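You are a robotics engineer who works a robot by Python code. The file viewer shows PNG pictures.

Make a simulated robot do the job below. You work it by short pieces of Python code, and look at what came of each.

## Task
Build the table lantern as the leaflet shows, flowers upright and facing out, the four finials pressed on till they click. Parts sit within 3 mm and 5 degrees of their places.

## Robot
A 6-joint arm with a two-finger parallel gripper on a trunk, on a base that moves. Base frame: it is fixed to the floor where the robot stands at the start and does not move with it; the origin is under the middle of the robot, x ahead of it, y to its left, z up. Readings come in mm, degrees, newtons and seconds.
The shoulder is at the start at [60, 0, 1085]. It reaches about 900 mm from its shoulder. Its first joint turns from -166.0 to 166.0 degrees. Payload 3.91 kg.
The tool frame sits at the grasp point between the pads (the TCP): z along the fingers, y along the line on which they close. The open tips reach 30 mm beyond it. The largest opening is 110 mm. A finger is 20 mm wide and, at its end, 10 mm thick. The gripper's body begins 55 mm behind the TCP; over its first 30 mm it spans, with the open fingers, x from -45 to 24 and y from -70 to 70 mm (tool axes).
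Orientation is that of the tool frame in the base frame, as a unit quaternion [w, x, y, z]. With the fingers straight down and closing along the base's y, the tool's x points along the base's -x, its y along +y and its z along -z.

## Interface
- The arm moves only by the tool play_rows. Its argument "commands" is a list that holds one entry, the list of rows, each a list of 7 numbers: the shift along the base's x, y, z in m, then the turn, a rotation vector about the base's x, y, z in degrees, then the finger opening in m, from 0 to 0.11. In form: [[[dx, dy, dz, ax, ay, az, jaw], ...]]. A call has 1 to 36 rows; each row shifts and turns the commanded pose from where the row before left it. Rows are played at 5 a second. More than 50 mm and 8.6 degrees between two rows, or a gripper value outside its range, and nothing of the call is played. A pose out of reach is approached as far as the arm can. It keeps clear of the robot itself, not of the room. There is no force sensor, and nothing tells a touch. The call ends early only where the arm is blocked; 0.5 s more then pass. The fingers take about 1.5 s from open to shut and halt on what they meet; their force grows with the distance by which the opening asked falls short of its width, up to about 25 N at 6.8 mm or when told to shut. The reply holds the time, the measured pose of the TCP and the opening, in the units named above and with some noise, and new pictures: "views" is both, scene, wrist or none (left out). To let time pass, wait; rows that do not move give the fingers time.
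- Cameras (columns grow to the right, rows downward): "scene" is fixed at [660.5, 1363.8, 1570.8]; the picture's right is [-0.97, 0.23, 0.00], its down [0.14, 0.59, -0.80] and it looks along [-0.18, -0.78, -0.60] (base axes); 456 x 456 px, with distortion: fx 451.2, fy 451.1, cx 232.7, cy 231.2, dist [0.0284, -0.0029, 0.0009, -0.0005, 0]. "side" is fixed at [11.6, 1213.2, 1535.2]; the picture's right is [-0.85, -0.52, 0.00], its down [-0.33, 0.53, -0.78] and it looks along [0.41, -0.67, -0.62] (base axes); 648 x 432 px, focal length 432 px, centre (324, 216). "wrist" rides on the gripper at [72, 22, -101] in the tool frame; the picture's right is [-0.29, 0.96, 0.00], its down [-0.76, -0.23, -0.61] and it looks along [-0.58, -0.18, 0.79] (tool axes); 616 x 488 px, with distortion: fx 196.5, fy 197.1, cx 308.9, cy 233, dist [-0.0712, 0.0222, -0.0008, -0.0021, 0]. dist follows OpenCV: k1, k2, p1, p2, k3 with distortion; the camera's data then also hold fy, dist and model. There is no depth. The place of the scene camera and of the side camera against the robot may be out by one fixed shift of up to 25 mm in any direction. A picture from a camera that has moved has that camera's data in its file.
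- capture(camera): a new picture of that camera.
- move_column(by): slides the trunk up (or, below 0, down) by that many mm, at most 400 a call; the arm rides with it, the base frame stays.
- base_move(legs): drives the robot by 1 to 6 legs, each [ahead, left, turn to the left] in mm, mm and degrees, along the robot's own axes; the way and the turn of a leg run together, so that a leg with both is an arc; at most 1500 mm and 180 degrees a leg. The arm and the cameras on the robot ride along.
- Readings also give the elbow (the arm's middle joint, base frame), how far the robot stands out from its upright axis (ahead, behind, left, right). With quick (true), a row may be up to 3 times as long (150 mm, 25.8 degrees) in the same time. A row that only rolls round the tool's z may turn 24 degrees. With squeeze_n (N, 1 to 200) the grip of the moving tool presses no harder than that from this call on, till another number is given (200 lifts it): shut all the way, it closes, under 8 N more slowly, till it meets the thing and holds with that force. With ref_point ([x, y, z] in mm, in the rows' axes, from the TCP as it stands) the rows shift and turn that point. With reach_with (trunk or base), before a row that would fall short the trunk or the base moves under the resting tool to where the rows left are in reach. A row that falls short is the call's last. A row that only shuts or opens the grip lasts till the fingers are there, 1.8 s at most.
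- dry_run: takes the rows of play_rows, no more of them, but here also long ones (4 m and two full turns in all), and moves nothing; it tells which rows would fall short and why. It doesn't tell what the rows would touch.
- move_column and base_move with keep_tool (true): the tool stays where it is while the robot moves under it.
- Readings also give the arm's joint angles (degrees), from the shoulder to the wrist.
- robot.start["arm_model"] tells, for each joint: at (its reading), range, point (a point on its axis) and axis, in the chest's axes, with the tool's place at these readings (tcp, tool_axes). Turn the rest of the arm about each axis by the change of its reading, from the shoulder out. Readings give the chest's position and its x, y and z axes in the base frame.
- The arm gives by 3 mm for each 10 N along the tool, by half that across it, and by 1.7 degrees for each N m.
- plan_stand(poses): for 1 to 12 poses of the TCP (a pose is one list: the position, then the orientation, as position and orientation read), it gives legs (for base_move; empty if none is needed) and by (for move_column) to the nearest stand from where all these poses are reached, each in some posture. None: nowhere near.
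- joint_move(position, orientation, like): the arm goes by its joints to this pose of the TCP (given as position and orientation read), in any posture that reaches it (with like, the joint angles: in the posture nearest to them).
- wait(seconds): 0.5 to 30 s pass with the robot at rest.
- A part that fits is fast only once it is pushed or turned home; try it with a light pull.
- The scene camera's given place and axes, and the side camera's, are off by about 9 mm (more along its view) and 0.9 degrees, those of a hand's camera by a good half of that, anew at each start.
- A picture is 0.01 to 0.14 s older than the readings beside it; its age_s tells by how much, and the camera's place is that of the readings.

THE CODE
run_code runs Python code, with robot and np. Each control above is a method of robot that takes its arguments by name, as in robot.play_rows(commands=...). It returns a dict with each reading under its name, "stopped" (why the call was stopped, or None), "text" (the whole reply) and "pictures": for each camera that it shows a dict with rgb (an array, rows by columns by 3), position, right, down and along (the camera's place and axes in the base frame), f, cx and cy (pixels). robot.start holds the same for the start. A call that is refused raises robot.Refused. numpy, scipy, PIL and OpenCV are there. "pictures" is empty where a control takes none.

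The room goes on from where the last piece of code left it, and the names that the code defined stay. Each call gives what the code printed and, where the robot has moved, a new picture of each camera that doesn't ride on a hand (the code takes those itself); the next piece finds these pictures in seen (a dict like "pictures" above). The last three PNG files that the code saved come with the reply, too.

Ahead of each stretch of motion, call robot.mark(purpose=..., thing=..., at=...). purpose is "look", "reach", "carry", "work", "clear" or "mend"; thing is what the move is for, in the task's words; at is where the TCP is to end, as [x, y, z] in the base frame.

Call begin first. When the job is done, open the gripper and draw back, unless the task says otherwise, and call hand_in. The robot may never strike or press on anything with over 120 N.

Request:
begin()

```text
The code runs in /workdir/runs/start0.
clock: 0.0
position: [392.7, -64.4, 1160.2]
orientation: [0.0, 0.0, 1.0, -0.001]
finger_gap: 110.1
joint angles: [11.3, 6.6, 0.0, 92.8, 0.0, 80.5, -11.3]
elbow: [71.9, -2.6, 1449.8]
trunk travel left (down, up): [-525.0, 65.0]
robot x, y, heading: [-1.0, -0.5, -0.2]
stands out: [438.0, 296.0, 296.0, 296.0]
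chest position: [0.2, 0.0, 1084.4]
chest axes: [[1.0, 0.0, -0.0003], [0.0, 1.0, -0.0004], [0.0003, 0.0004, 1.0]]
at 0 s; pictures: scene, side
```

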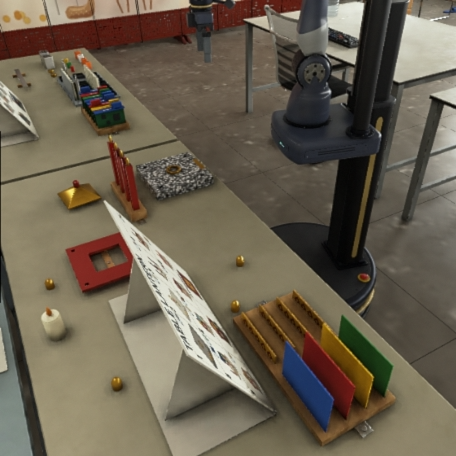

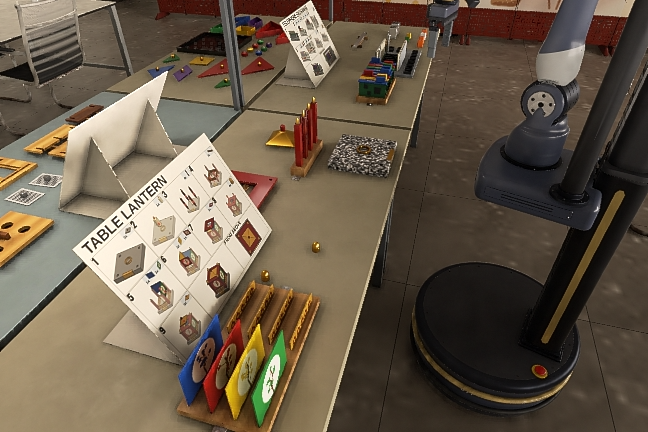

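```python
import numpy as np, cv2
from PIL import Image
for k,v in robot.start.items():
    if k!='pictures': print(k, v)
for k,v in robot.start['pictures'].items():
    print(k,{a:b for a,b in v.items() if a!='rgb'})
r=robot.capture(camera='wrist')
print(r.keys())
w=r['pictures']['wrist']
print({a:b for a,b in w.items() if a!='rgb'})
Image.fromarray(w['rgb']).resize((1232,976),Image.LANCZOS).save('w0.png')
s=robot.capture(camera='side')['pictures']['side']
Image.fromarray(s['rgb'][120:380,60:290]).resize((230*5,260*5),Image.LANCZOS).save('leaf.png')
s=robot.capture(camera='scene')['pictures']['scene']
Image.fromarray(s['rgb']).resize((456*3,456*3),Image.LANCZOS).save('scene.png')
```

```text
stopped None
text clock: 0.0
position: [392.7, -64.4, 1160.2]
orientation: [0.0, 0.0, 1.0, -0.001]
finger_gap: 110.1
joint angles: [11.3, 6.6, 0.0, 92.8, 0.0, 80.5, -11.3]
elbow: [71.9, -2.6, 1449.8]
trunk travel left (down, up): [-525.0, 65.0]
robot x, y, heading: [-1.0, -0.5, -0.2]
stands out: [438.0, 296.0, 296.0, 296.0]
chest position: [0.2, 0.0, 1084.4]
chest axes: [[1.0, 0.0, -0.0003], [0.0, 1.0, -0.0004], [0.0003, 0.0004, 1.0]]
clock 0.0
position [392.7, -64.4, 1160.2]
orientation [0.0, 0.0, 1.0, -0.001]
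finger_gap 110.1
joint angles [11.3, 6.6, 0.0, 92.8, 0.0, 80.5, -11.3]
elbow [71.9, -2.6, 1449.8]
trunk travel left (down, up) [-525.0, 65.0]
robot x, y, heading [-1.0, -0.5, -0.2]
stands out [438.0, 296.0, 296.0, 296.0]
chest position [0.2, 0.0, 1084.4]
chest axes [[1.0, 0.0, -0.0003], [0.0, 1.0, -0.0004], [0.0003, 0.0004, 1.0]]
arm_model {'at': [11.27, 6.61, 0.0, 92.84, 0.0, 80.54, -11.28], 'range': [[-164.0, 164.0], [-84.0, 118.0], [0.0, 0.0], [2.0, 152.0], [-164.0, 164.0], [-115.0, 115.0], [-172.0, 172.0]], 'point': [[59.8, -0.3, -165.5], [59.7, -0.4, 0.2], [72.0, -2.9, 108.7], [71.5, -2.9, 365.2], [170.7, -22.6, 318.0], [391.7, -66.7, 280.5], [391.7, -66.7, 210.5]], 'axis': [[0.0003, 0.0004, -1.0], [0.1955, 0.9807, 0.0004], [0.0, 0.0, 0.0], [0.1955, 0.9807, 0.0004], [0.9674, -0.1928, -0.1641], [0.1955, 0.9807, 0.0004], [0.0003, 0.0003, -1.0]], 'slides': [False, False, False, False, False, False, False], 'tcp': [391.8, -66.6, 75.5], 'tool_axes': [[-1.0, -0.0002, -0.0003], [-0.0002, 1.0, 0.0003], [0.0003, 0.0003, -1.0]]}
scene {'position': array([ 660.5, 1363.8, 1570.8]), 'right': array([-0.9744,  0.225 ,  0.    ]), 'down': array([ 0.1354,  0.5864, -0.7986]), 'along': array([-0.1797, -0.7782, -0.6018]), 'f': 451.2, 'cx': 232.7, 'cy': 231.2, 'fy': 451.1, 'dist': array([ 0.0284, -0.0029,  0.0009, -0.0005,  0.    ]), 'model': 'radial', 'age_s': 0.112}
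wrist {'position': array([ 319.5,  -43.7, 1260.7]), 'right': array([ 2.891e-01,  9.573e-01, -6.000e-04]), 'down': array([ 0.7606, -0.2295,  0.6073]), 'along': array([ 0.5813, -0.176 , -0.7945]), 'f': 196.5, 'cx': 308.9, 'cy': 233.0, 'fy': 197.1, 'dist': array([-0.0712,  0.0222, -0.0008, -0.0021,  0.    ]), 'model': 'radial', 'age_s': 0.107}
side {'position': array([  11.6, 1213.2, 1535.2]), 'right': array([-0.852 , -0.5235,  0.    ]), 'down': array([-0.3261,  0.5307, -0.7823]), 'along': array([ 0.4096, -0.6665, -0.6229]), 'f': 432.5, 'cx': 324.0, 'cy': 216.0, 'age_s': 0.134}
dict_keys(['stopped', 'text', 'taken', 'pictures'])
{'position': array([ 319.5,  -43.7, 1260.7]), 'right': array([ 2.891e-01,  9.573e-01, -6.000e-04]), 'down': array([ 0.7606, -0.2295,  0.6073]), 'along': array([ 0.5813, -0.176 , -0.7945]), 'f': 196.5, 'cx': 308.9, 'cy': 233.0, 'fy': 197.1, 'dist': array([-0.0712,  0.0222, -0.0008, -0.0021,  0.    ]), 'model': 'radial', 'age_s': 0.107}
at 0 s; pictures: w0.png, leaf.png, scene.png
```

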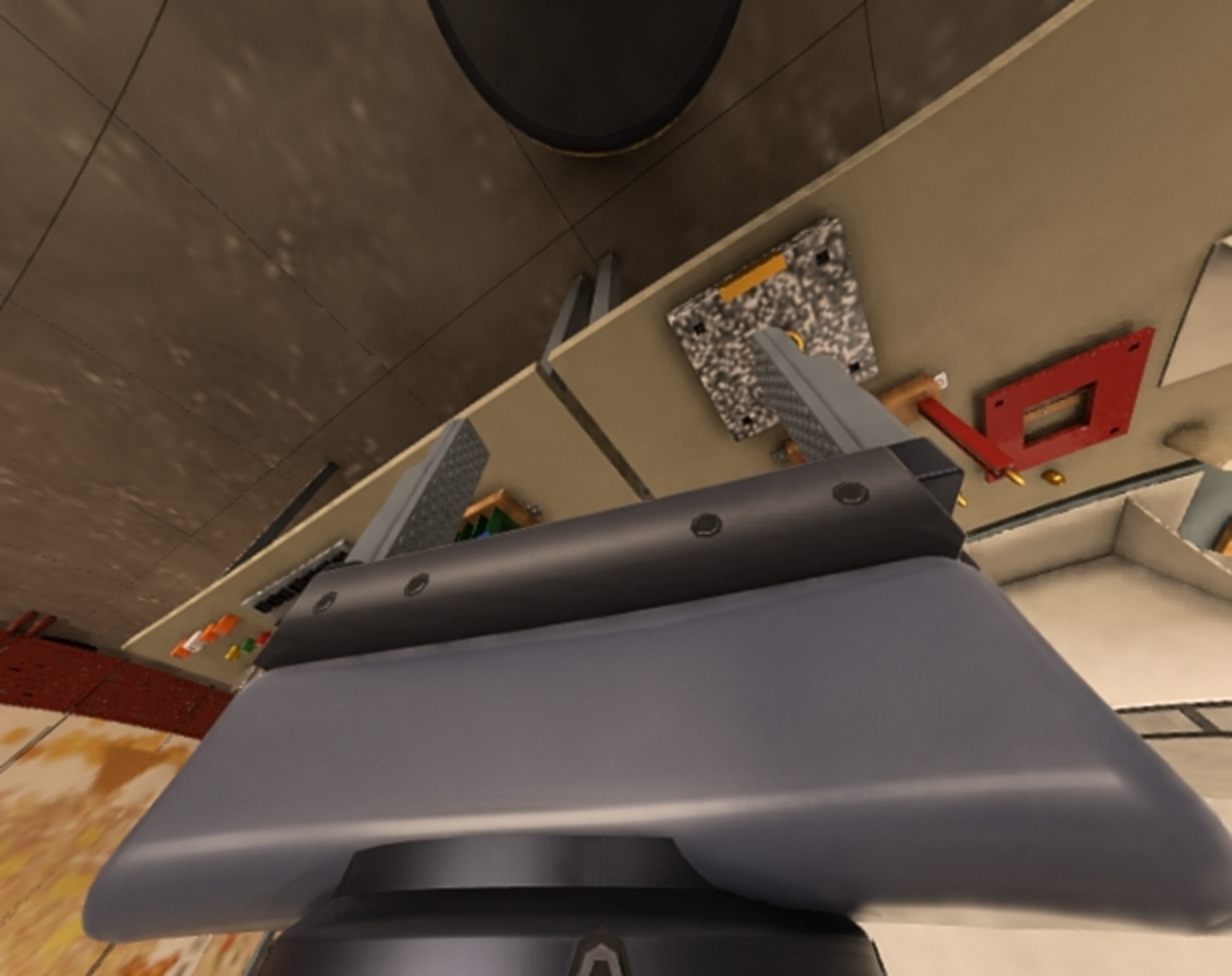

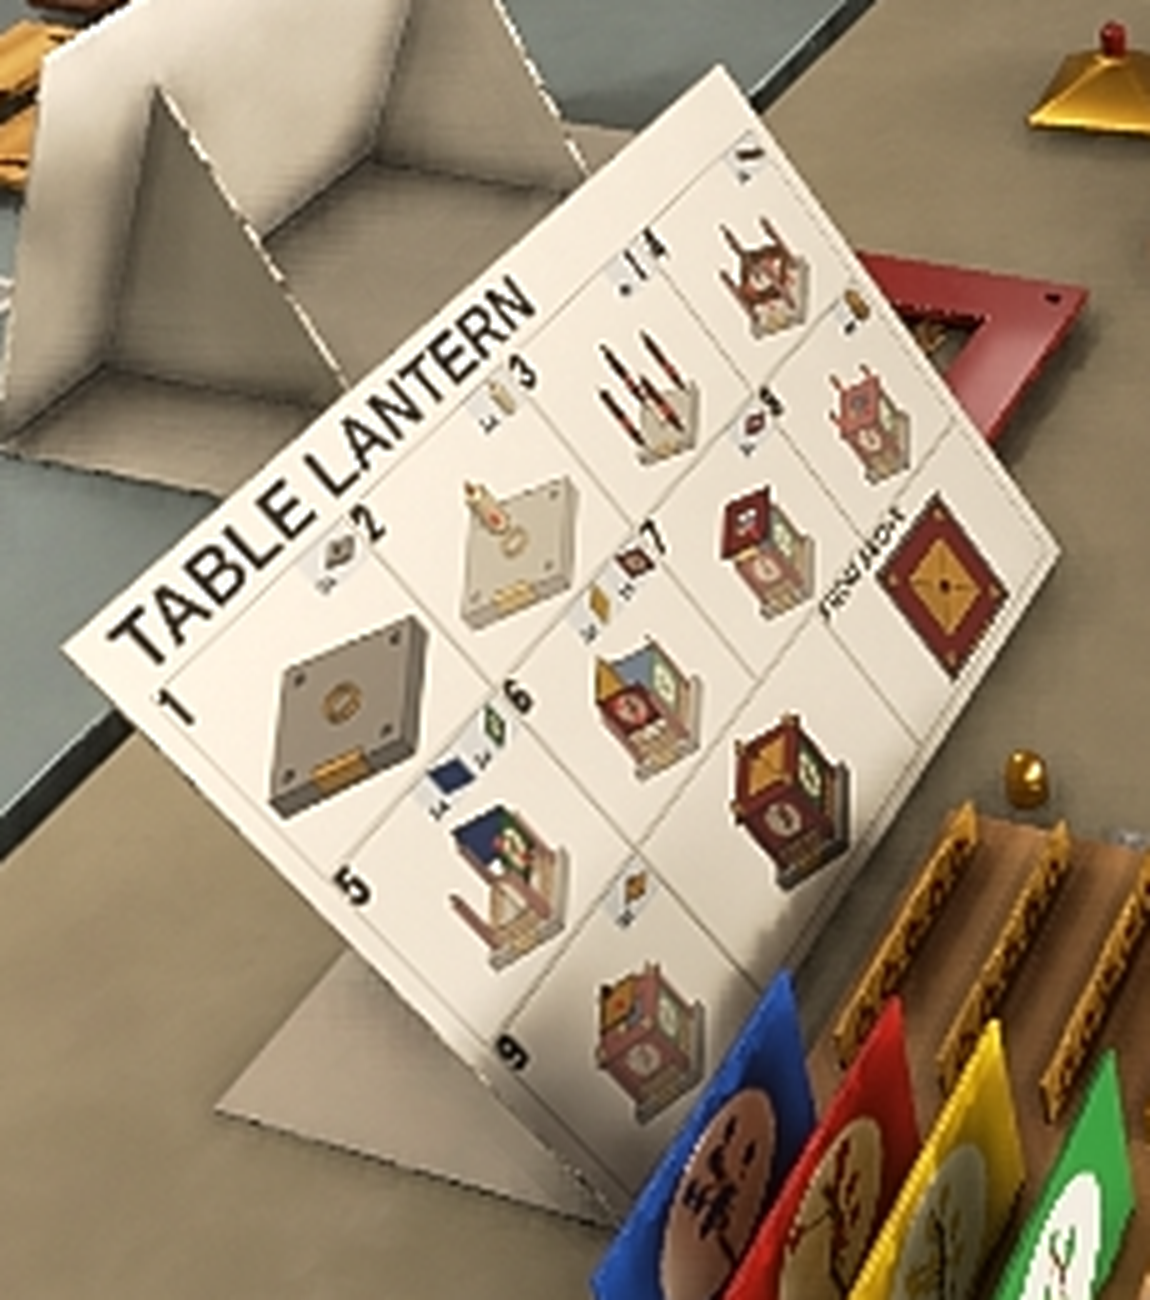

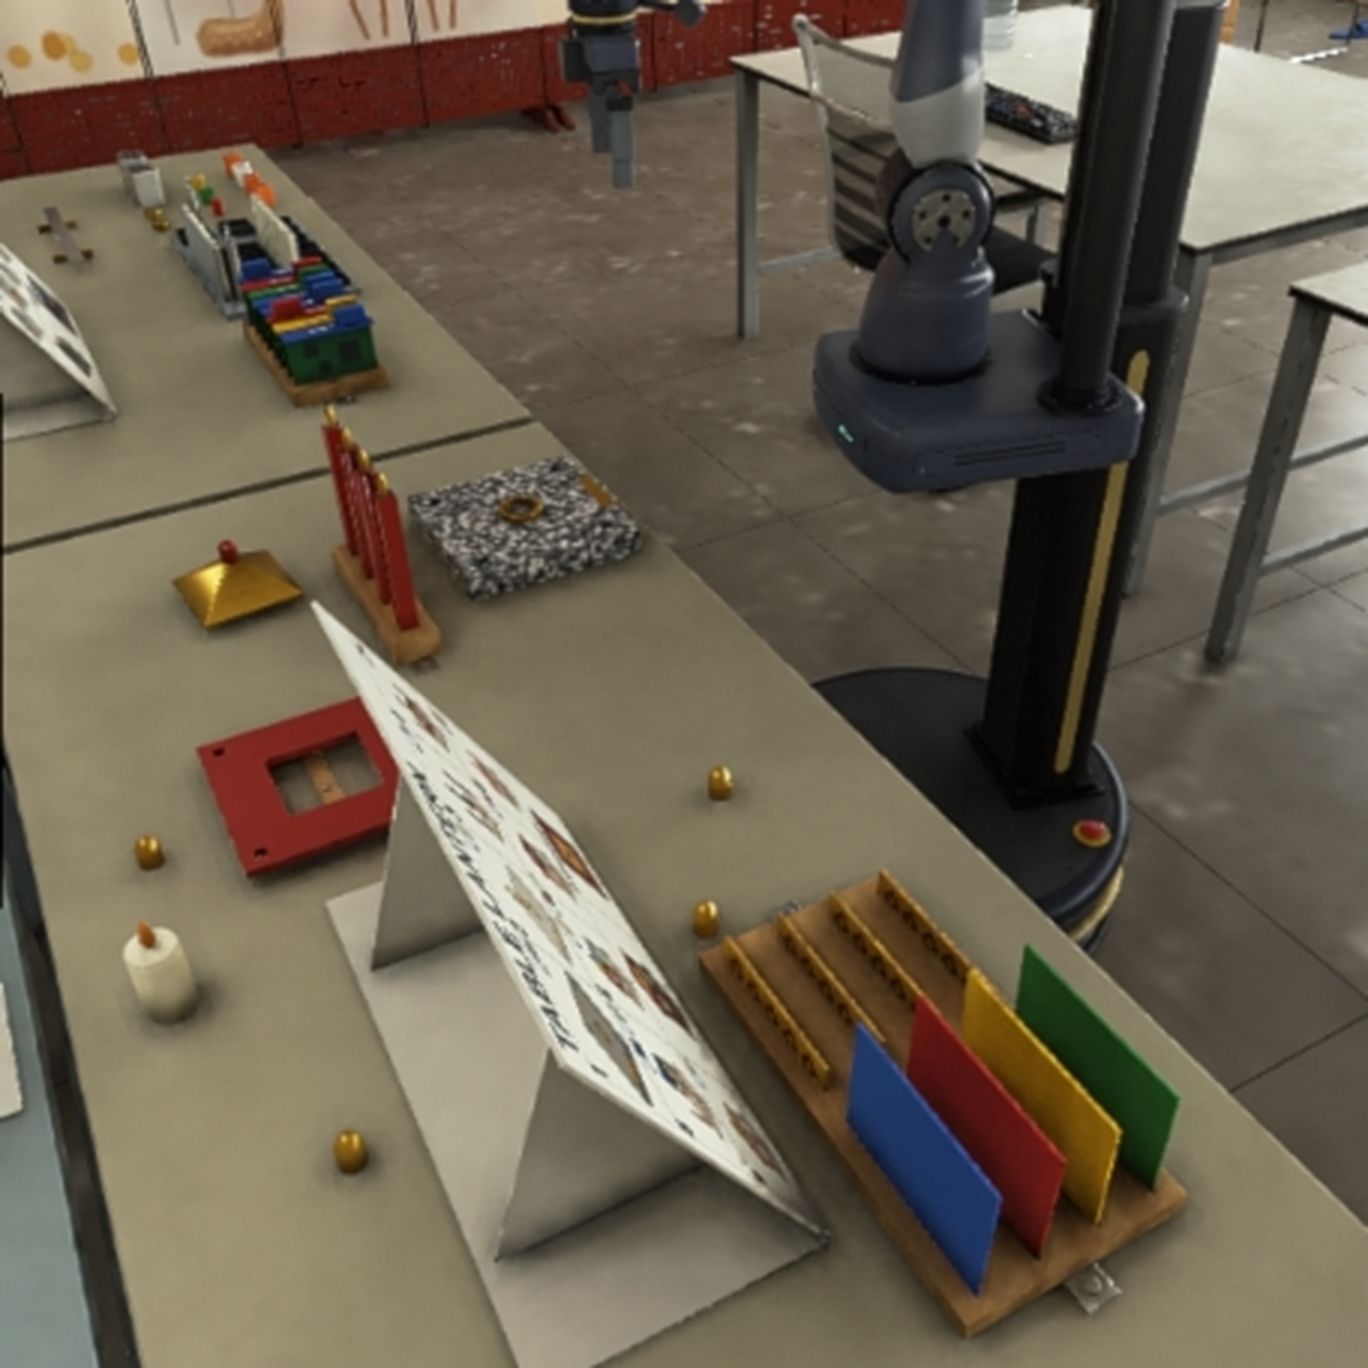

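```python
import time
from scipy.spatial.transform import Rotation as Rot
from scipy.optimize import least_squares
def avg(cam,n=8):
    ps=[robot.capture(camera=cam)['pictures'][cam] for _ in range(n)]
    p=dict(ps[-1]); p['rgb']=np.mean([q['rgb'].astype(np.float32) for q in ps],0)
    for k in ['position','right','down','along']:
        p[k]=np.mean([q[k] for q in ps],0)
    return p
def Kd(p):
    K=np.array([[p['f'],0,p['cx']],[0,p.get('fy',p['f']),p['cy']],[0,0,1.]])
    return K,np.array(p.get('dist',np.zeros(5)),float)
def Rc(p): return np.array([p['right'],p['down'],p['along']],float)
def proj(p,X):
    X=np.atleast_2d(np.array(X,float)); c=(X-p['position'])@Rc(p).T
    K,d=Kd(p); x=c[:,0]/c[:,2]; y=c[:,1]/c[:,2]; r2=x*x+y*y
    f=1+d[0]*r2+d[1]*r2**2+d[4]*r2**3
    xd=x*f+2*d[2]*x*y+d[3]*(r2+2*x*x); yd=y*f+d[2]*(r2+2*y*y)+2*d[3]*x*y
    return np.stack([K[0,0]*xd+K[0,2],K[1,1]*yd+K[1,2]],1)
def ray(p,uv):
    K,d=Kd(p)
    u=cv2.undistortPointsIter(np.array(uv,float).reshape(-1,1,2),K,d,None,None,(3,100,1e-10)).reshape(-1,2)
    v=np.c_[u,np.ones(len(u))]@Rc(p)
    return v/np.linalg.norm(v,axis=1,keepdims=True)
def onz(p,uv,z):
    v=ray(p,uv); t=(z-p['position'][2])/v[:,2]
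    return p['position']+v*t[:,None]
def tri(*obs):
    A=np.zeros((3,3));b=np.zeros(3)
    for p,uv in obs:
        v=ray(p,uv)[0]; M=np.eye(3)-np.outer(v,v); A+=M; b+=M@p['position']
    X=np.linalg.solve(A,b)
    return X,[np.round(proj(p,X)[0]-uv,1) for p,uv in obs]
def save(a,name): Image.fromarray(np.clip(a,0,255).astype(np.uint8)).save(name)
def crop(p,x0,y0,x1,y1,s,name=None,grid=10,gain=1.0,gamma=1.0):
    a=p['rgb'].astype(np.float32)
    M=np.array([[s,0,-x0*s],[0,s,-y0*s]],float)
    o=cv2.warpAffine(a,M,(int((x1-x0)*s),int((y1-y0)*s)),flags=cv2.INTER_CUBIC)
    o=255*np.clip(o*gain/255,0,1)**gamma
    o=np.ascontiguousarray(np.clip(o,0,255).astype(np.uint8))
    if grid:
        for x in range(int(np.ceil(x0/grid))*grid,int(x1),grid):
            X=int((x-x0)*s); cv2.line(o,(X,0),(X,8),(0,255,255),1); cv2.putText(o,str(x),(X+2,20),0,0.38,(0,255,255),1)
        for y in range(int(np.ceil(y0/grid))*grid,int(y1),grid):
            Y=int((y-y0)*s); cv2.line(o,(0,Y),(8,Y),(0,255,255),1); cv2.putText(o,str(y),(10,Y+4),0,0.38,(0,255,255),1)
    if name: save(o,name)
    return o
t=time.time()
SC0=avg('scene',12); SD0=avg('side',12); W0=avg('wrist',6)
print(time.time()-t, robot.capture(camera='side')['text'])
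src=np.float32([[60+63/5-.4,120+648/5-.4],[60+720/5-.4,120+66/5-.4],[60+1062/5-.4,120+550/5-.4],[184,364]])
H=cv2.getPerspectiveTransform(src,np.float32([[0,0],[1400,0],[1400,1050],[0,1050]]))
save(cv2.warpPerspective(SD0['rgb'],H,(1400,1050),flags=cv2.INTER_LANCZOS4),'leaf.png')
crop(SD0,230,80,410,260,7,'sd1.png')
crop(SD0,160,230,340,432,6,'sd2.png')
```

```text
9.11919116973877 taken
at 0 s; pictures: leaf.png, sd1.png, sd2.png
```

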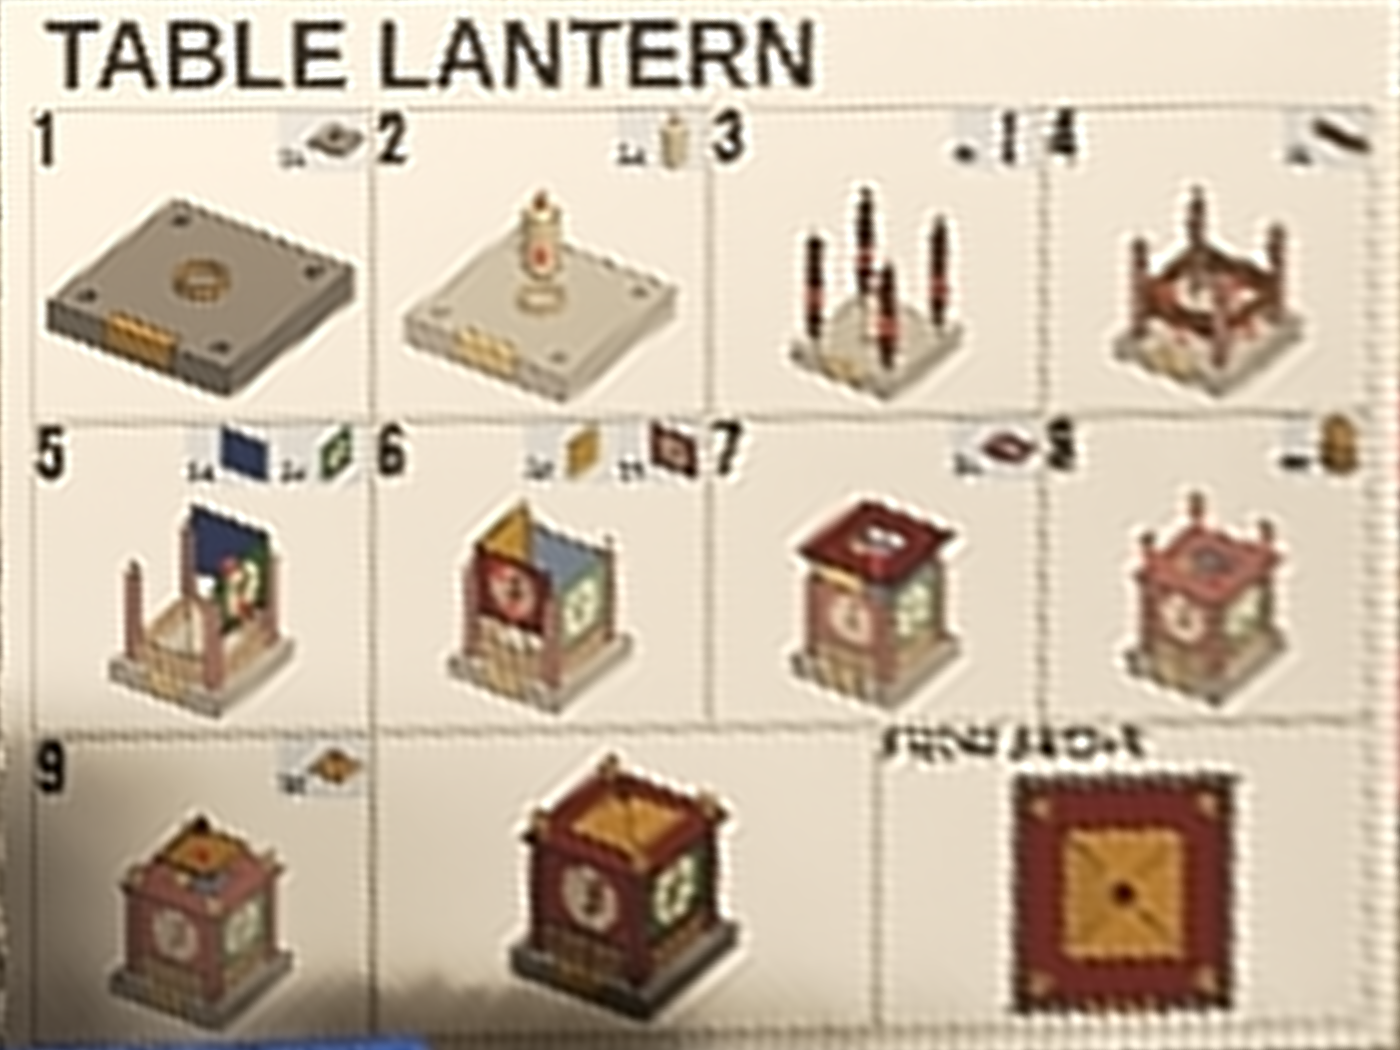

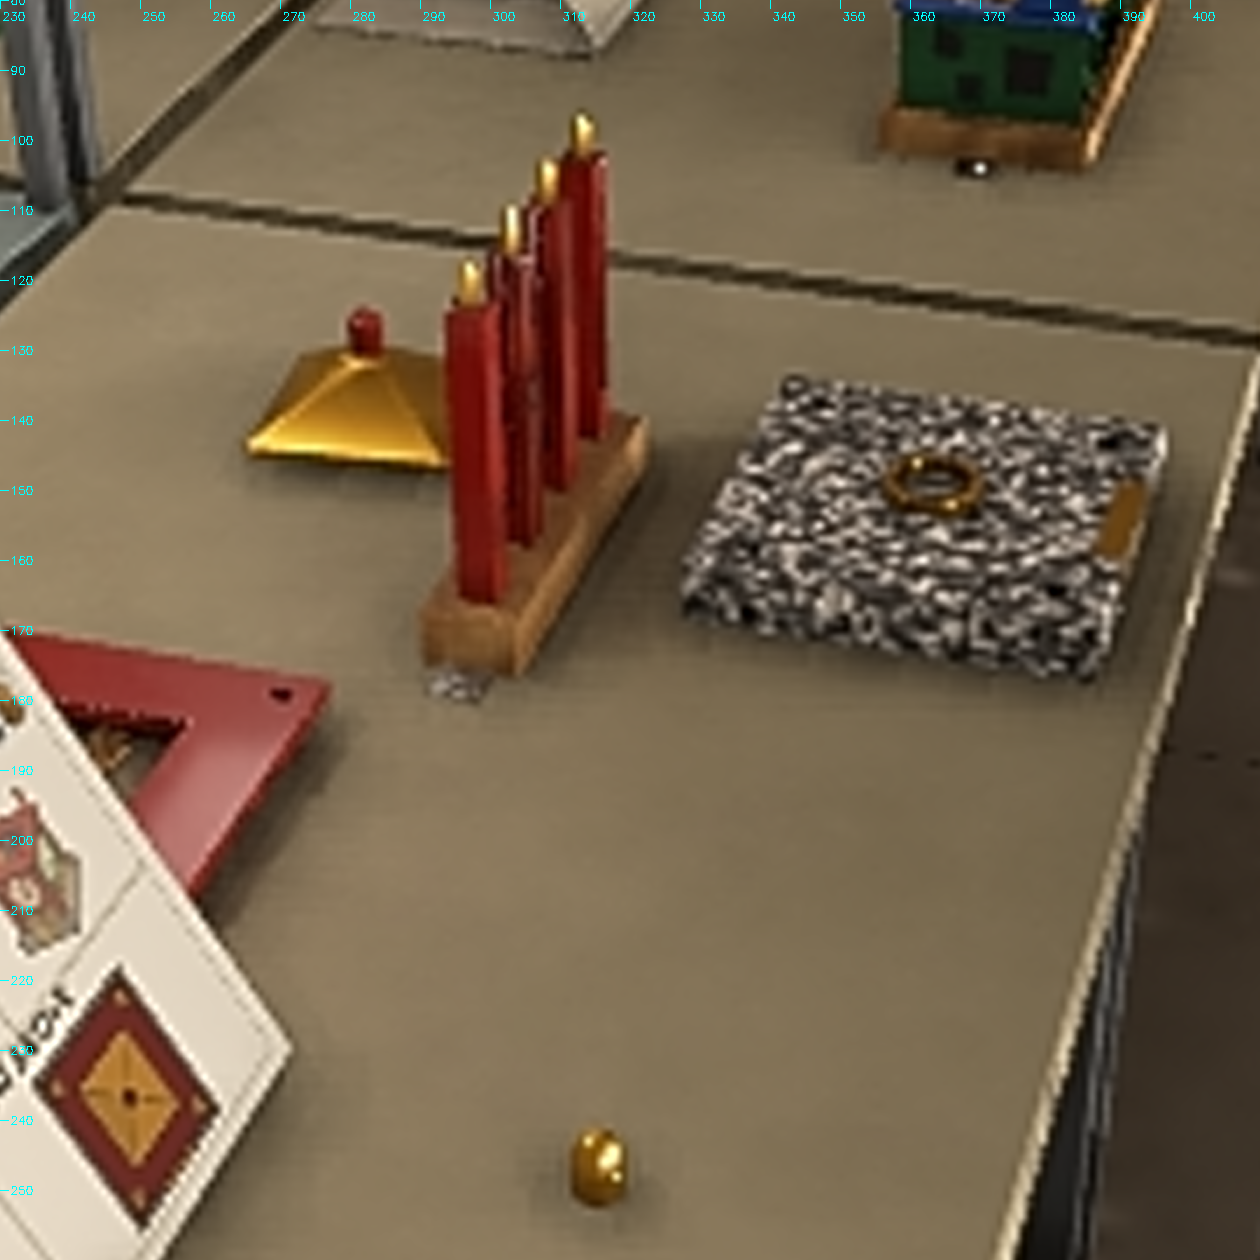

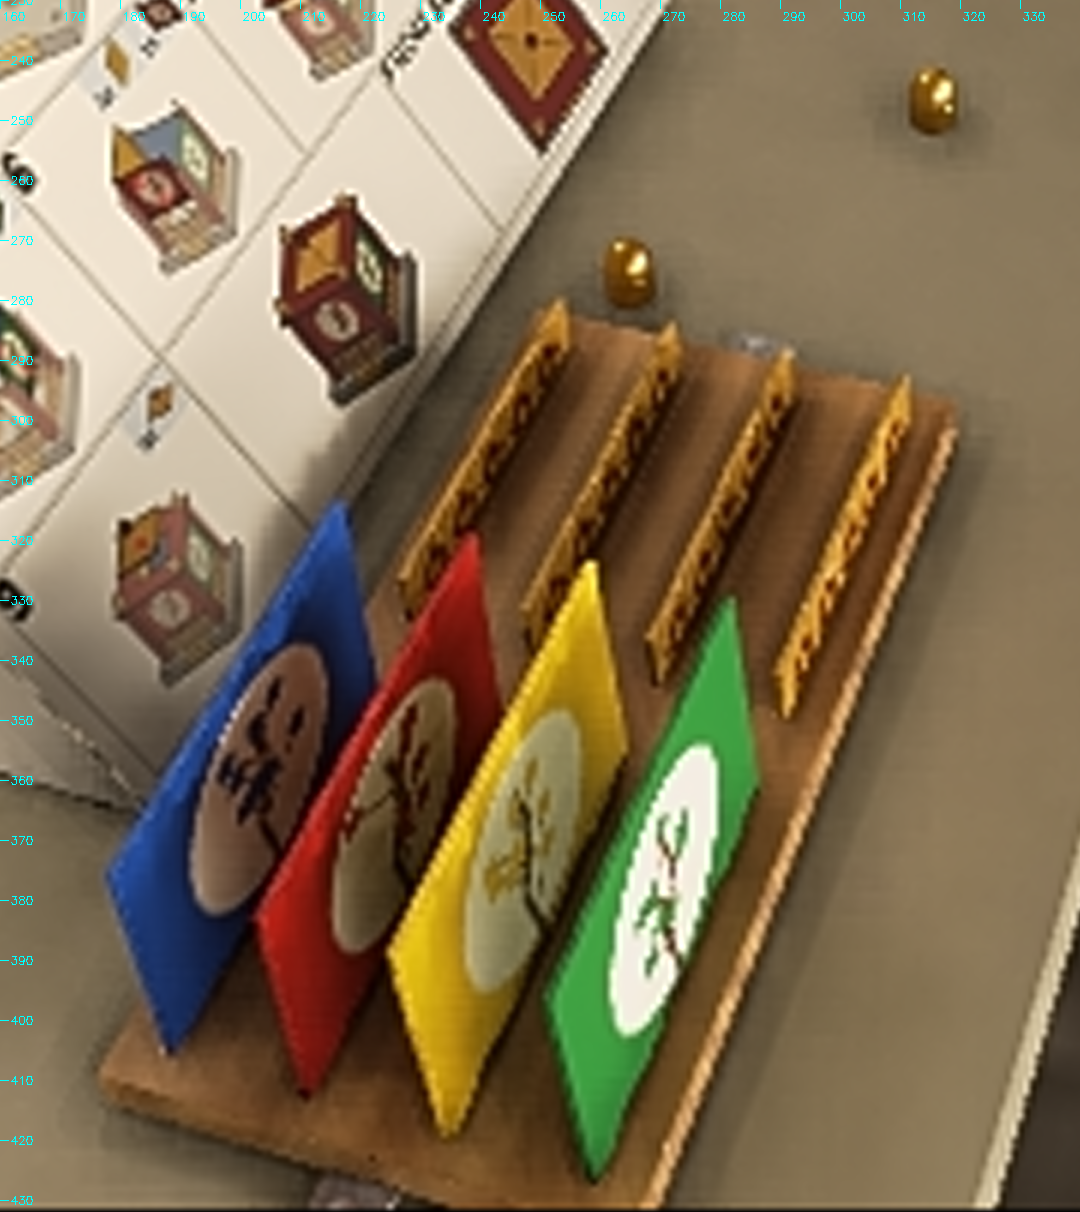

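```python
crop(SC0,45,125,225,305,7,'sc1.png')
crop(SC0,220,240,410,450,6,'sc2.png')
crop(W0,320,90,600,270,5,'w1.png')
```

```text
at 0 s; pictures: sc1.png, sc2.png, w1.png
```

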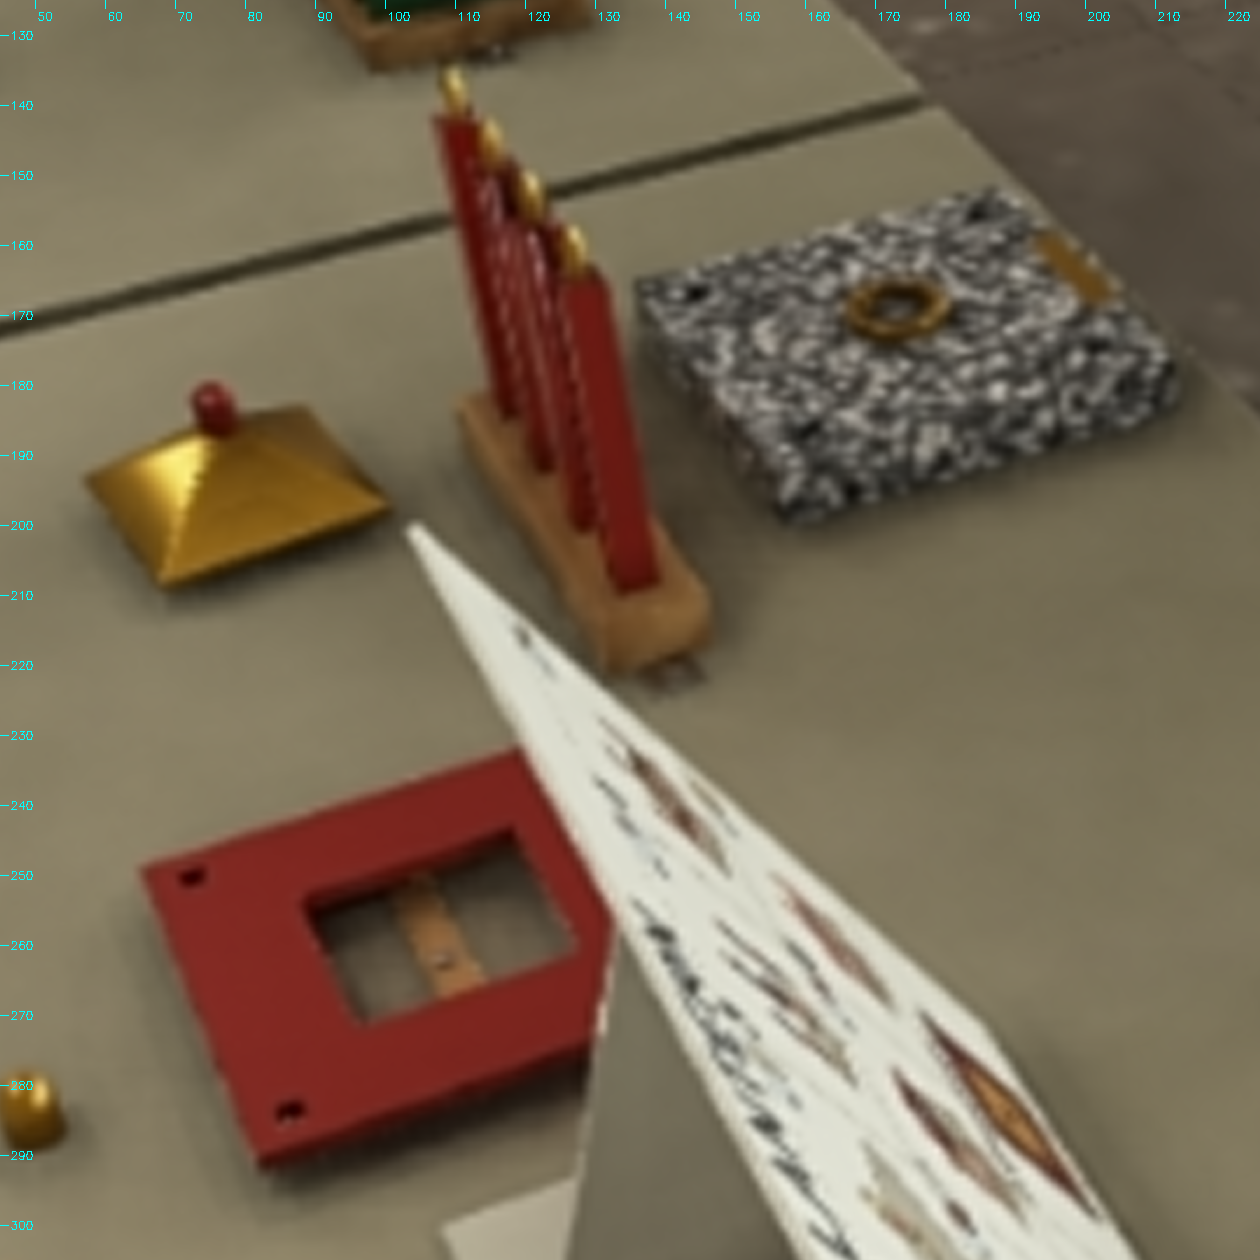

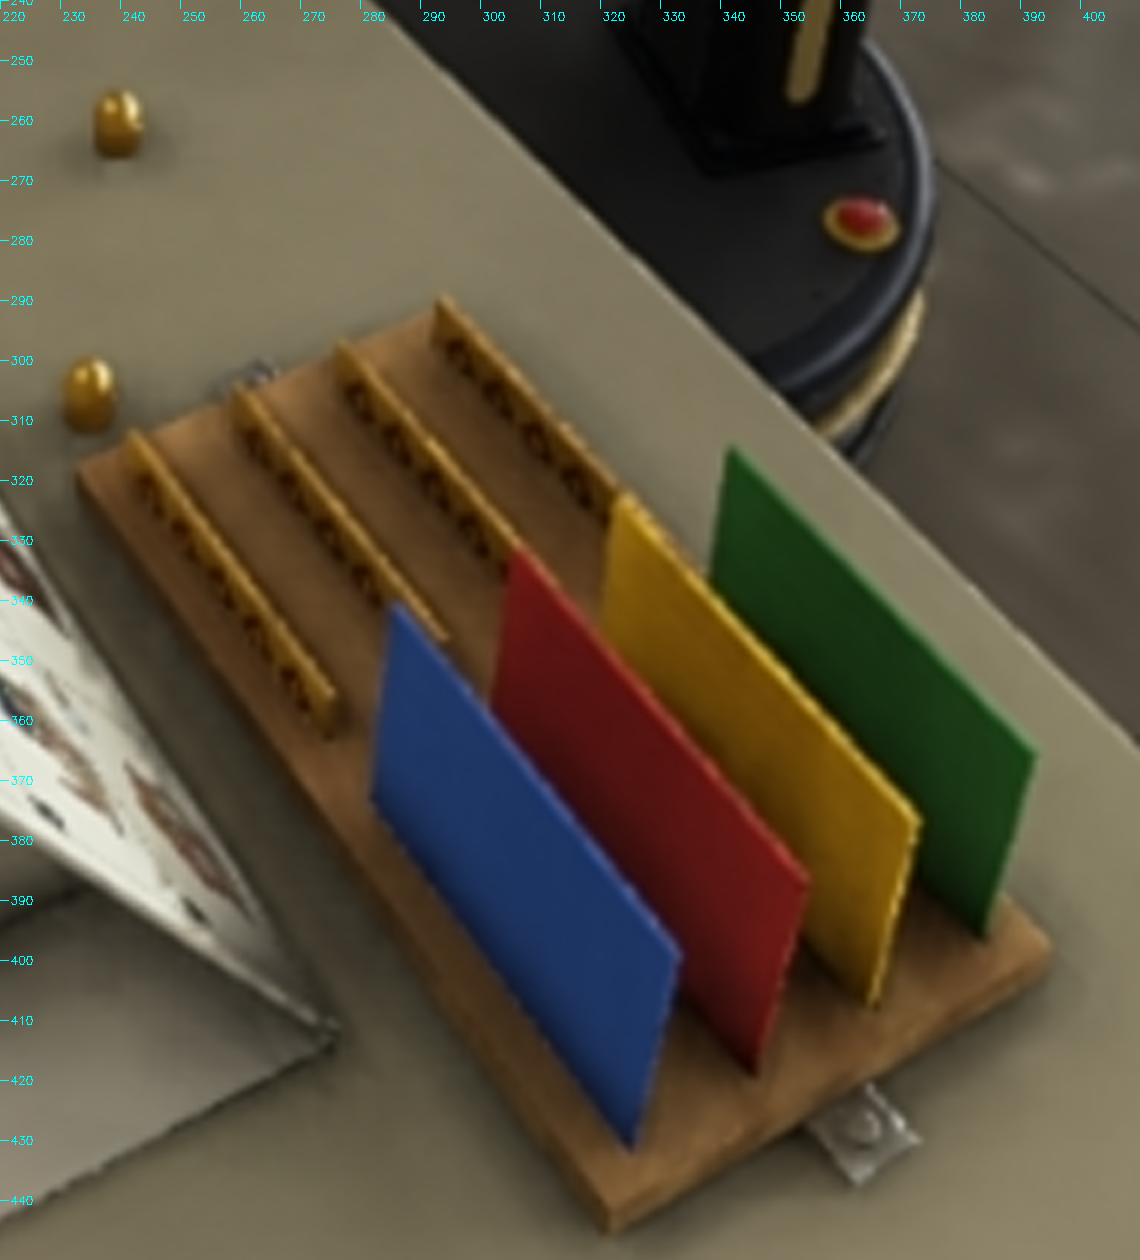

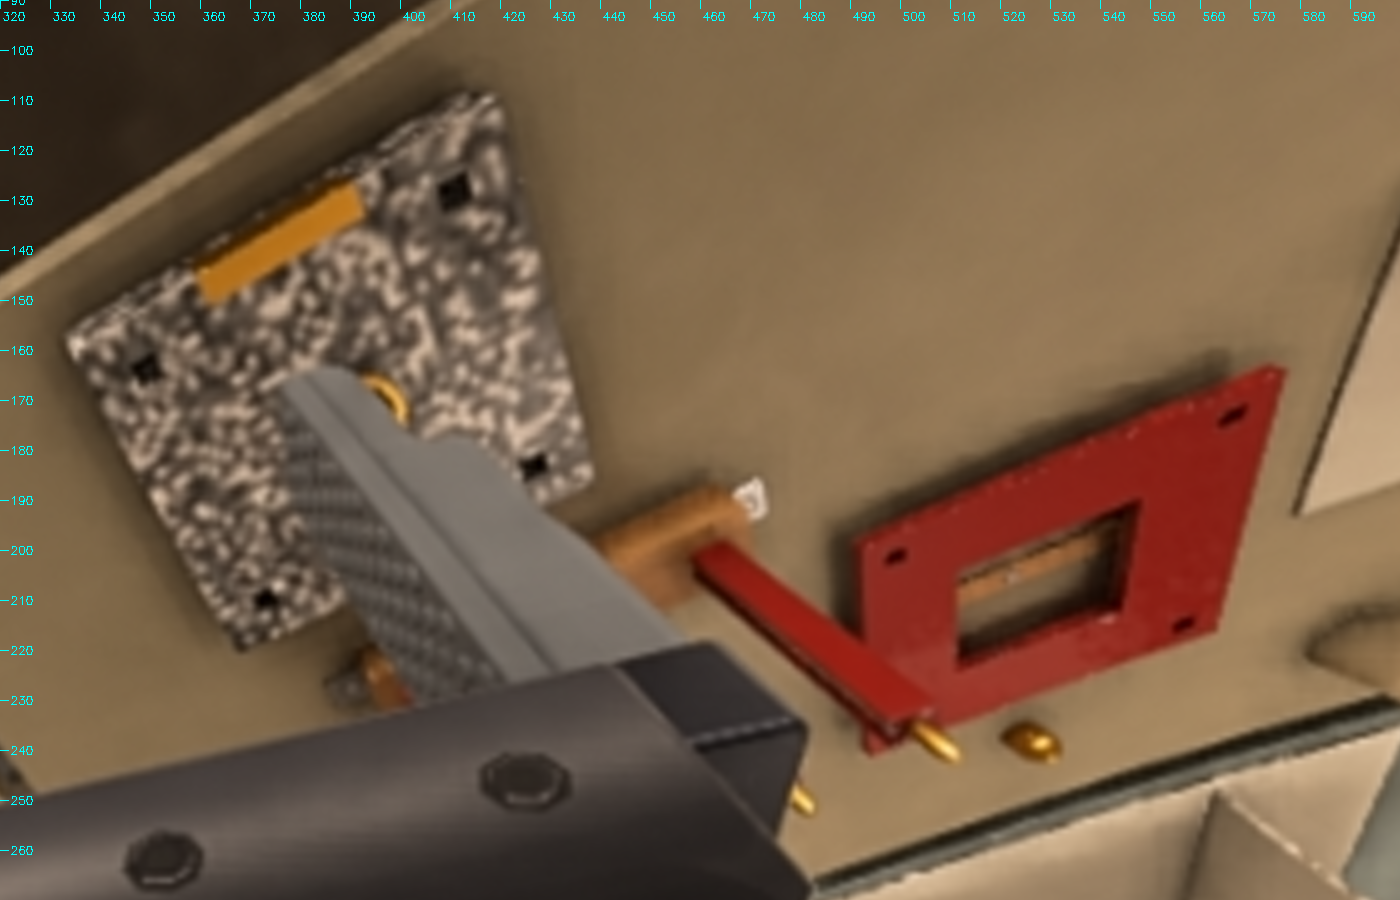

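```python
IM={'sc0':SC0,'sd0':SD0,'w0':W0}
KIND={'sc0':'scene','sd0':'side','w0':'wrist'}
OBS=[]
def add(im,x0,y0,s,d,sig=0.5):
    for k,(X,Y) in d.items(): OBS.append((im,k,np.array([x0+X/s,y0+Y/s]),sig))
add('sc0',45,125,7,dict(ring=(897,308),hBR=(695,293),hFR=(982,210),hBL=(808,432),t1=(451,70),t2=(487,120),t3=(528,172),t4=(570,228),knob=(212,407),capBL=(163,585),fBR=(192,877),fBL=(290,1110),iBR=(303,895),iFR=(515,828),iFL=(578,945),iBL=(365,1025),leafTR=(411,522),finC=(30,1110)))
add('sd0',230,80,7,dict(ring=(935,482),hFR=(1113,440),hBR=(795,392),hFL=(1052,598),t1=(583,115),t2=(546,160),t3=(512,207),t4=(471,262),knob=(365,330),capBL=(247,447),fFR=(281,694),iFR=(188,724),leafBR=(292,1048)))
add('sd0',59.6,119.6,5,dict(leafTR=(720,66),leafTL=(63,648)))
add('sc0',45,125,7,dict(leafBR=(985,1025)),1.5)
add('sc0',-.33,-.33,3,dict(leafTL=(562,1065)),1.0)
add('w0',320,90,5,dict(hFR=(146,369),hFL=(454,190),hBL=(535,465),hBR=(266,599),t4=(958,758),t3=(812,810),fFR=(896,555),fBL=(1184,625),iFR=(955,572),iFL=(1141,499),iBL=(1122,610),iBR=(957,670),finC=(1032,742)))
add('sc0',220,240,6,dict(finA=(118,123),finB=(90,395),l1R=(133,433),l2R=(238,390),l3R=(342,343),l4R=(443,297),l1L=(333,695),bR=(395,602),rR=(517,548),yR=(622,493),gR=(731,447),bL=(680,955),rL=(808,878),yL=(920,820),gL=(1037,752),bLb=(632,1150),rLb=(755,1075),yLb=(875,1005),gLb=(986,938)))
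add('sd0',160,230,6,dict(finA=(933,100),finB=(629,271),l1R=(561,300),l2R=(672,323),l3R=(788,350),l4R=(906,376),l1L=(403,582),bR=(338,502),rR=(470,533),yR=(591,561),gR=(731,597),bL=(106,876),rL=(257,917),yL=(390,955),gL=(546,993),bLb=(170,1053),rLb=(305,1098),yLb=(448,1137),gLb=(595,1181)))
CAL={'scene':np.zeros(6),'side':np.zeros(6),'wrist':np.zeros(6)}
def corr(p,d):
    R=Rc(p); q=dict(p)
    q['position']=p['position']+d[:3]@R
    R2=Rot.from_rotvec(np.radians(d[3:6])).as_matrix().T@R
    q['right'],q['down'],q['along']=R2
    return q
def C(im): return corr(IM[im],CAL[KIND[im]])
LM={}
def BA(extra=None,verbose=True):
    names=sorted({o[1] for o in OBS if sum(1 for q in OBS if q[1]==o[1])>=2})
    X0=[]
    for n in names:
        X0.append(LM[n] if n in LM else tri(*[(C(o[0]),o[2]) for o in OBS if o[1]==n])[0])
    ims=sorted({o[0] for o in OBS})
    idx={n:i for i,n in enumerate(names)}
    by={im:[o for o in OBS if o[0]==im and o[1] in idx] for im in ims}
    sg=np.r_[[15,15,18,.7,.7,.7],[15,15,18,.7,.7,.7],[3,3,4,.4,.4,.4]]
    def f(x,ret=False):
        cal={'scene':x[:6],'side':x[6:12],'wrist':x[12:18]}; X=x[18:].reshape(-1,3)
        res=[x[:18]/sg]; out=[]
        for im in ims:
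            if not by[im]: continue
            p=corr(IM[im],cal[KIND[im]])
            e=proj(p,X[[idx[o[1]] for o in by[im]]])-np.array([o[2] for o in by[im]])
            out+= [(im,o[1],ee) for o,ee in zip(by[im],e)]
            res.append((e/np.array([o[3] for o in by[im]])[:,None]).ravel())
        if extra: res.append(np.array(extra({n:X[i] for n,i in idx.items()})))
        return out if ret else np.concatenate(res)
    s=least_squares(f,np.r_[CAL['scene'],CAL['side'],CAL['wrist'],np.ravel(X0)],loss='soft_l1',x_scale='jac')
    x=s.x; CAL['scene'],CAL['side'],CAL['wrist']=x[:6],x[6:12],x[12:18]
    for n,i in idx.items(): LM[n]=x[18+3*i:21+3*i]
    out=f(x,True)
    if verbose:
        print({k:np.round(v,2) for k,v in CAL.items()})
        print('rms',np.sqrt(np.mean([o[2]**2 for o in out])),[(a,b,np.round(e,1)) for a,b,e in out if np.abs(e).max()>1.0])
    return s
def lev(L):
    r=[]
    for g in [['hFR','hFL','hBL','hBR'],['t1','t2','t3','t4'],['bR','rR','yR','gR','bL','rL','yL','gL'],['l1R','l2R','l3R','l4R','l1L'],['finA','finB','finC'],['iFR','iFL','iBL','iBR','fFR','fBL']]:
        z=np.array([L[n][2] for n in g if n in L]); r+=list((z-z.mean())/0.7)
    return r
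BA(lev)
np.set_printoptions(suppress=True,precision=2,linewidth=160)
for n in LM: print(n,LM[n].round(1))
```

```text
{'scene': array([27.38, 14.72, 15.8 , -0.49, -0.05,  0.89]), 'side': array([14.16,  4.82, -6.51,  0.09,  0.16, -0.06]), 'wrist': array([ 0.19,  1.22,  0.25, -0.2 , -0.21,  0.3 ])}
rms 0.36098696945599285 [('sd0', 'hBR', array([3.3, 1.6]))]
bL [ 393.  1007.8  904.8]
bLb [ 395.3 1007.6  809.5]
bR [427.4 881.  904.5]
capBL [854.6 192.8 804. ]
fBL [794.8 545.8 817.1]
fFR [695.9 373.2 816.9]
finA [427.5 543.5 806. ]
finB [474.9 687.9 806. ]
finC [882.3 510.4 805.9]
gL [271.7 972.9 904.9]
gLb [266.9 972.5 811.3]
gR [305.  847.5 904.3]
hBL [581.8 173.7 824.6]
hBR [620.2  38.9 824.8]
hFL [446.2 136.  824.4]
hFR [481.4  -0.8 825.4]
iBL [771.4 508.  817. ]
iBR [792.3 431.7 816.9]
iFL [697.2 487.1 817.3]
iFR [717.5 409.7 816.4]
knob [827.8 126.7 846.7]
l1L [435.7 856.7 832. ]
l1R [469.8 732.1 832. ]
l2R [428.  720.4 832. ]
l3R [385.  708.4 832. ]
l4R [342.  696.1 832.1]
leafBR [563.6 544.  801. ]
leafTL [ 610.4  986.  1057.3]
leafTR [ 712.5  579.  1058.1]
rL [350.6 995.2 904.7]
rLb [352.5 996.6 810.7]
rR [385.  869.8 904.5]
ring [531.4  86.9 830.6]
t1 [704.  117.9 983. ]
t2 [691.2 167.8 983. ]
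t3 [676.9 217.1 983.1]
t4 [663.6 268.2 983.1]
yL [313.3 985.5 904.8]
yLb [309.5 984.8 812. ]
yR [346.9 858.6 904.9]
at 0 s; pictures: none, as the robot has not moved
```

```python
TH=np.radians(15.0)
U=np.array([np.cos(TH),np.sin(TH),0]);V=np.array([-np.sin(TH),np.cos(TH),0]);Z=np.array([0,0,1.])
RT=np.array([U,V,Z])
def T(X): return np.array(X,float)@RT.T
def B(u,v=None,z=None):
    return (np.array(u,float) if v is None else np.array([u,v,z],float))@RT
def ortho(p,u0,u1,v0,v1,z,s,name=None,grid=50,gain=1,gamma=1):
    # picture: up = +u, right = -v
    us=u1-np.arange(int((u1-u0)*s))/s; vs=v1-np.arange(int((v1-v0)*s))/s
    vv,uu=np.meshgrid(vs,us)
    X=B(np.stack([uu.ravel(),vv.ravel(),np.full(uu.size,z)],1))
    uv=proj(p,X).astype(np.float32)
    c=(X-p['position'])@Rc(p).T
    uv[(c[:,2]<=0)|(np.hypot(c[:,0],c[:,1])>2.6*c[:,2])]=-10
    o=cv2.remap(p['rgb'].astype(np.float32),uv[:,0].reshape(uu.shape),uv[:,1].reshape(uu.shape),cv2.INTER_CUBIC)
    o=255*np.clip(o*gain/255,0,1)**gamma
    o=np.ascontiguousarray(np.clip(o,0,255).astype(np.uint8))
    if grid:
        for u in np.arange(np.ceil(u0/grid)*grid,u1,grid):
            Y=int(round((u1-u)*s)); cv2.line(o,(0,Y),(8,Y),(0,255,255),1); cv2.putText(o,str(int(u)),(10,Y+4),0,0.38,(0,255,255),1)
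            for v in np.arange(np.ceil(v0/grid)*grid,v1,grid):
                cv2.circle(o,(int(round((v1-v)*s)),Y),1,(0,255,255),-1)
        for v in np.arange(np.ceil(v0/grid)*grid,v1,grid):
            X=int(round((v1-v)*s)); cv2.line(o,(X,0),(X,8),(0,255,255),1); cv2.putText(o,str(int(v)),(X+2,20),0,0.38,(0,255,255),1)
    if name: save(o,name)
    return o
ortho(C('sc0'),300,1150,-350,1000,794,1,'o1.png')
ortho(C('sd0'),300,1150,-350,1000,794,1,'o2.png')
crop(SC0,20,260,200,456,6,'sc3.png')
for n in LM: print(n,T(LM[n]).round(1))
```

```text
bL [640.5 871.8 904.8]
bLb [642.6 870.9 809.5]
bR [640.8 740.4 904.5]
capBL [875.4 -35.  804. ]
fBL [908.9 321.5 817.1]
fFR [768.8 180.3 816.9]
finA [553.6 414.3 806. ]
finB [636.8 541.6 806. ]
finC [984.4 264.7 805.9]
gL [514.3 869.4 904.9]
gLb [509.5 870.3 811.3]
gR [514.  739.7 904.3]
hBL [606.9  17.2 824.6]
hBR [ 609.1 -123.   824.8]
hFL [466.2  15.9 824.4]
hFR [ 464.8 -125.3  825.4]
iBL [876.6 291.  817. ]
iBR [877.  212.  816.9]
iFL [799.5 290.  817.3]
iFR [799.1 210.  816.4]
knob [832.4 -91.9 846.7]
l1L [642.5 714.7 832. ]
l1R [643.3 585.5 832. ]
l2R [599.9 585.1 832. ]
l3R [555.2 584.6 832. ]
l4R [510.5 583.8 832.1]
leafBR [685.2 379.6 801. ]
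leafTL [ 844.8  794.4 1057.3]
leafTR [ 838.1  374.9 1058.1]
rL [596.2 870.5 904.7]
rLb [598.4 871.4 810.7]
rR [597.1 740.5 904.5]
ring [535.8 -53.6 830.6]
t1 [710.5 -68.3 983. ]
t2 [711.1 -16.8 983. ]
t3 [710.   34.5 983.1]
t4 [710.4  87.3 983.1]
yL [557.6 870.8 904.8]
yLb [553.9 871.1 812. ]
yR [557.3 739.6 904.9]
at 0 s; pictures: o1.png, o2.png, sc3.png
```

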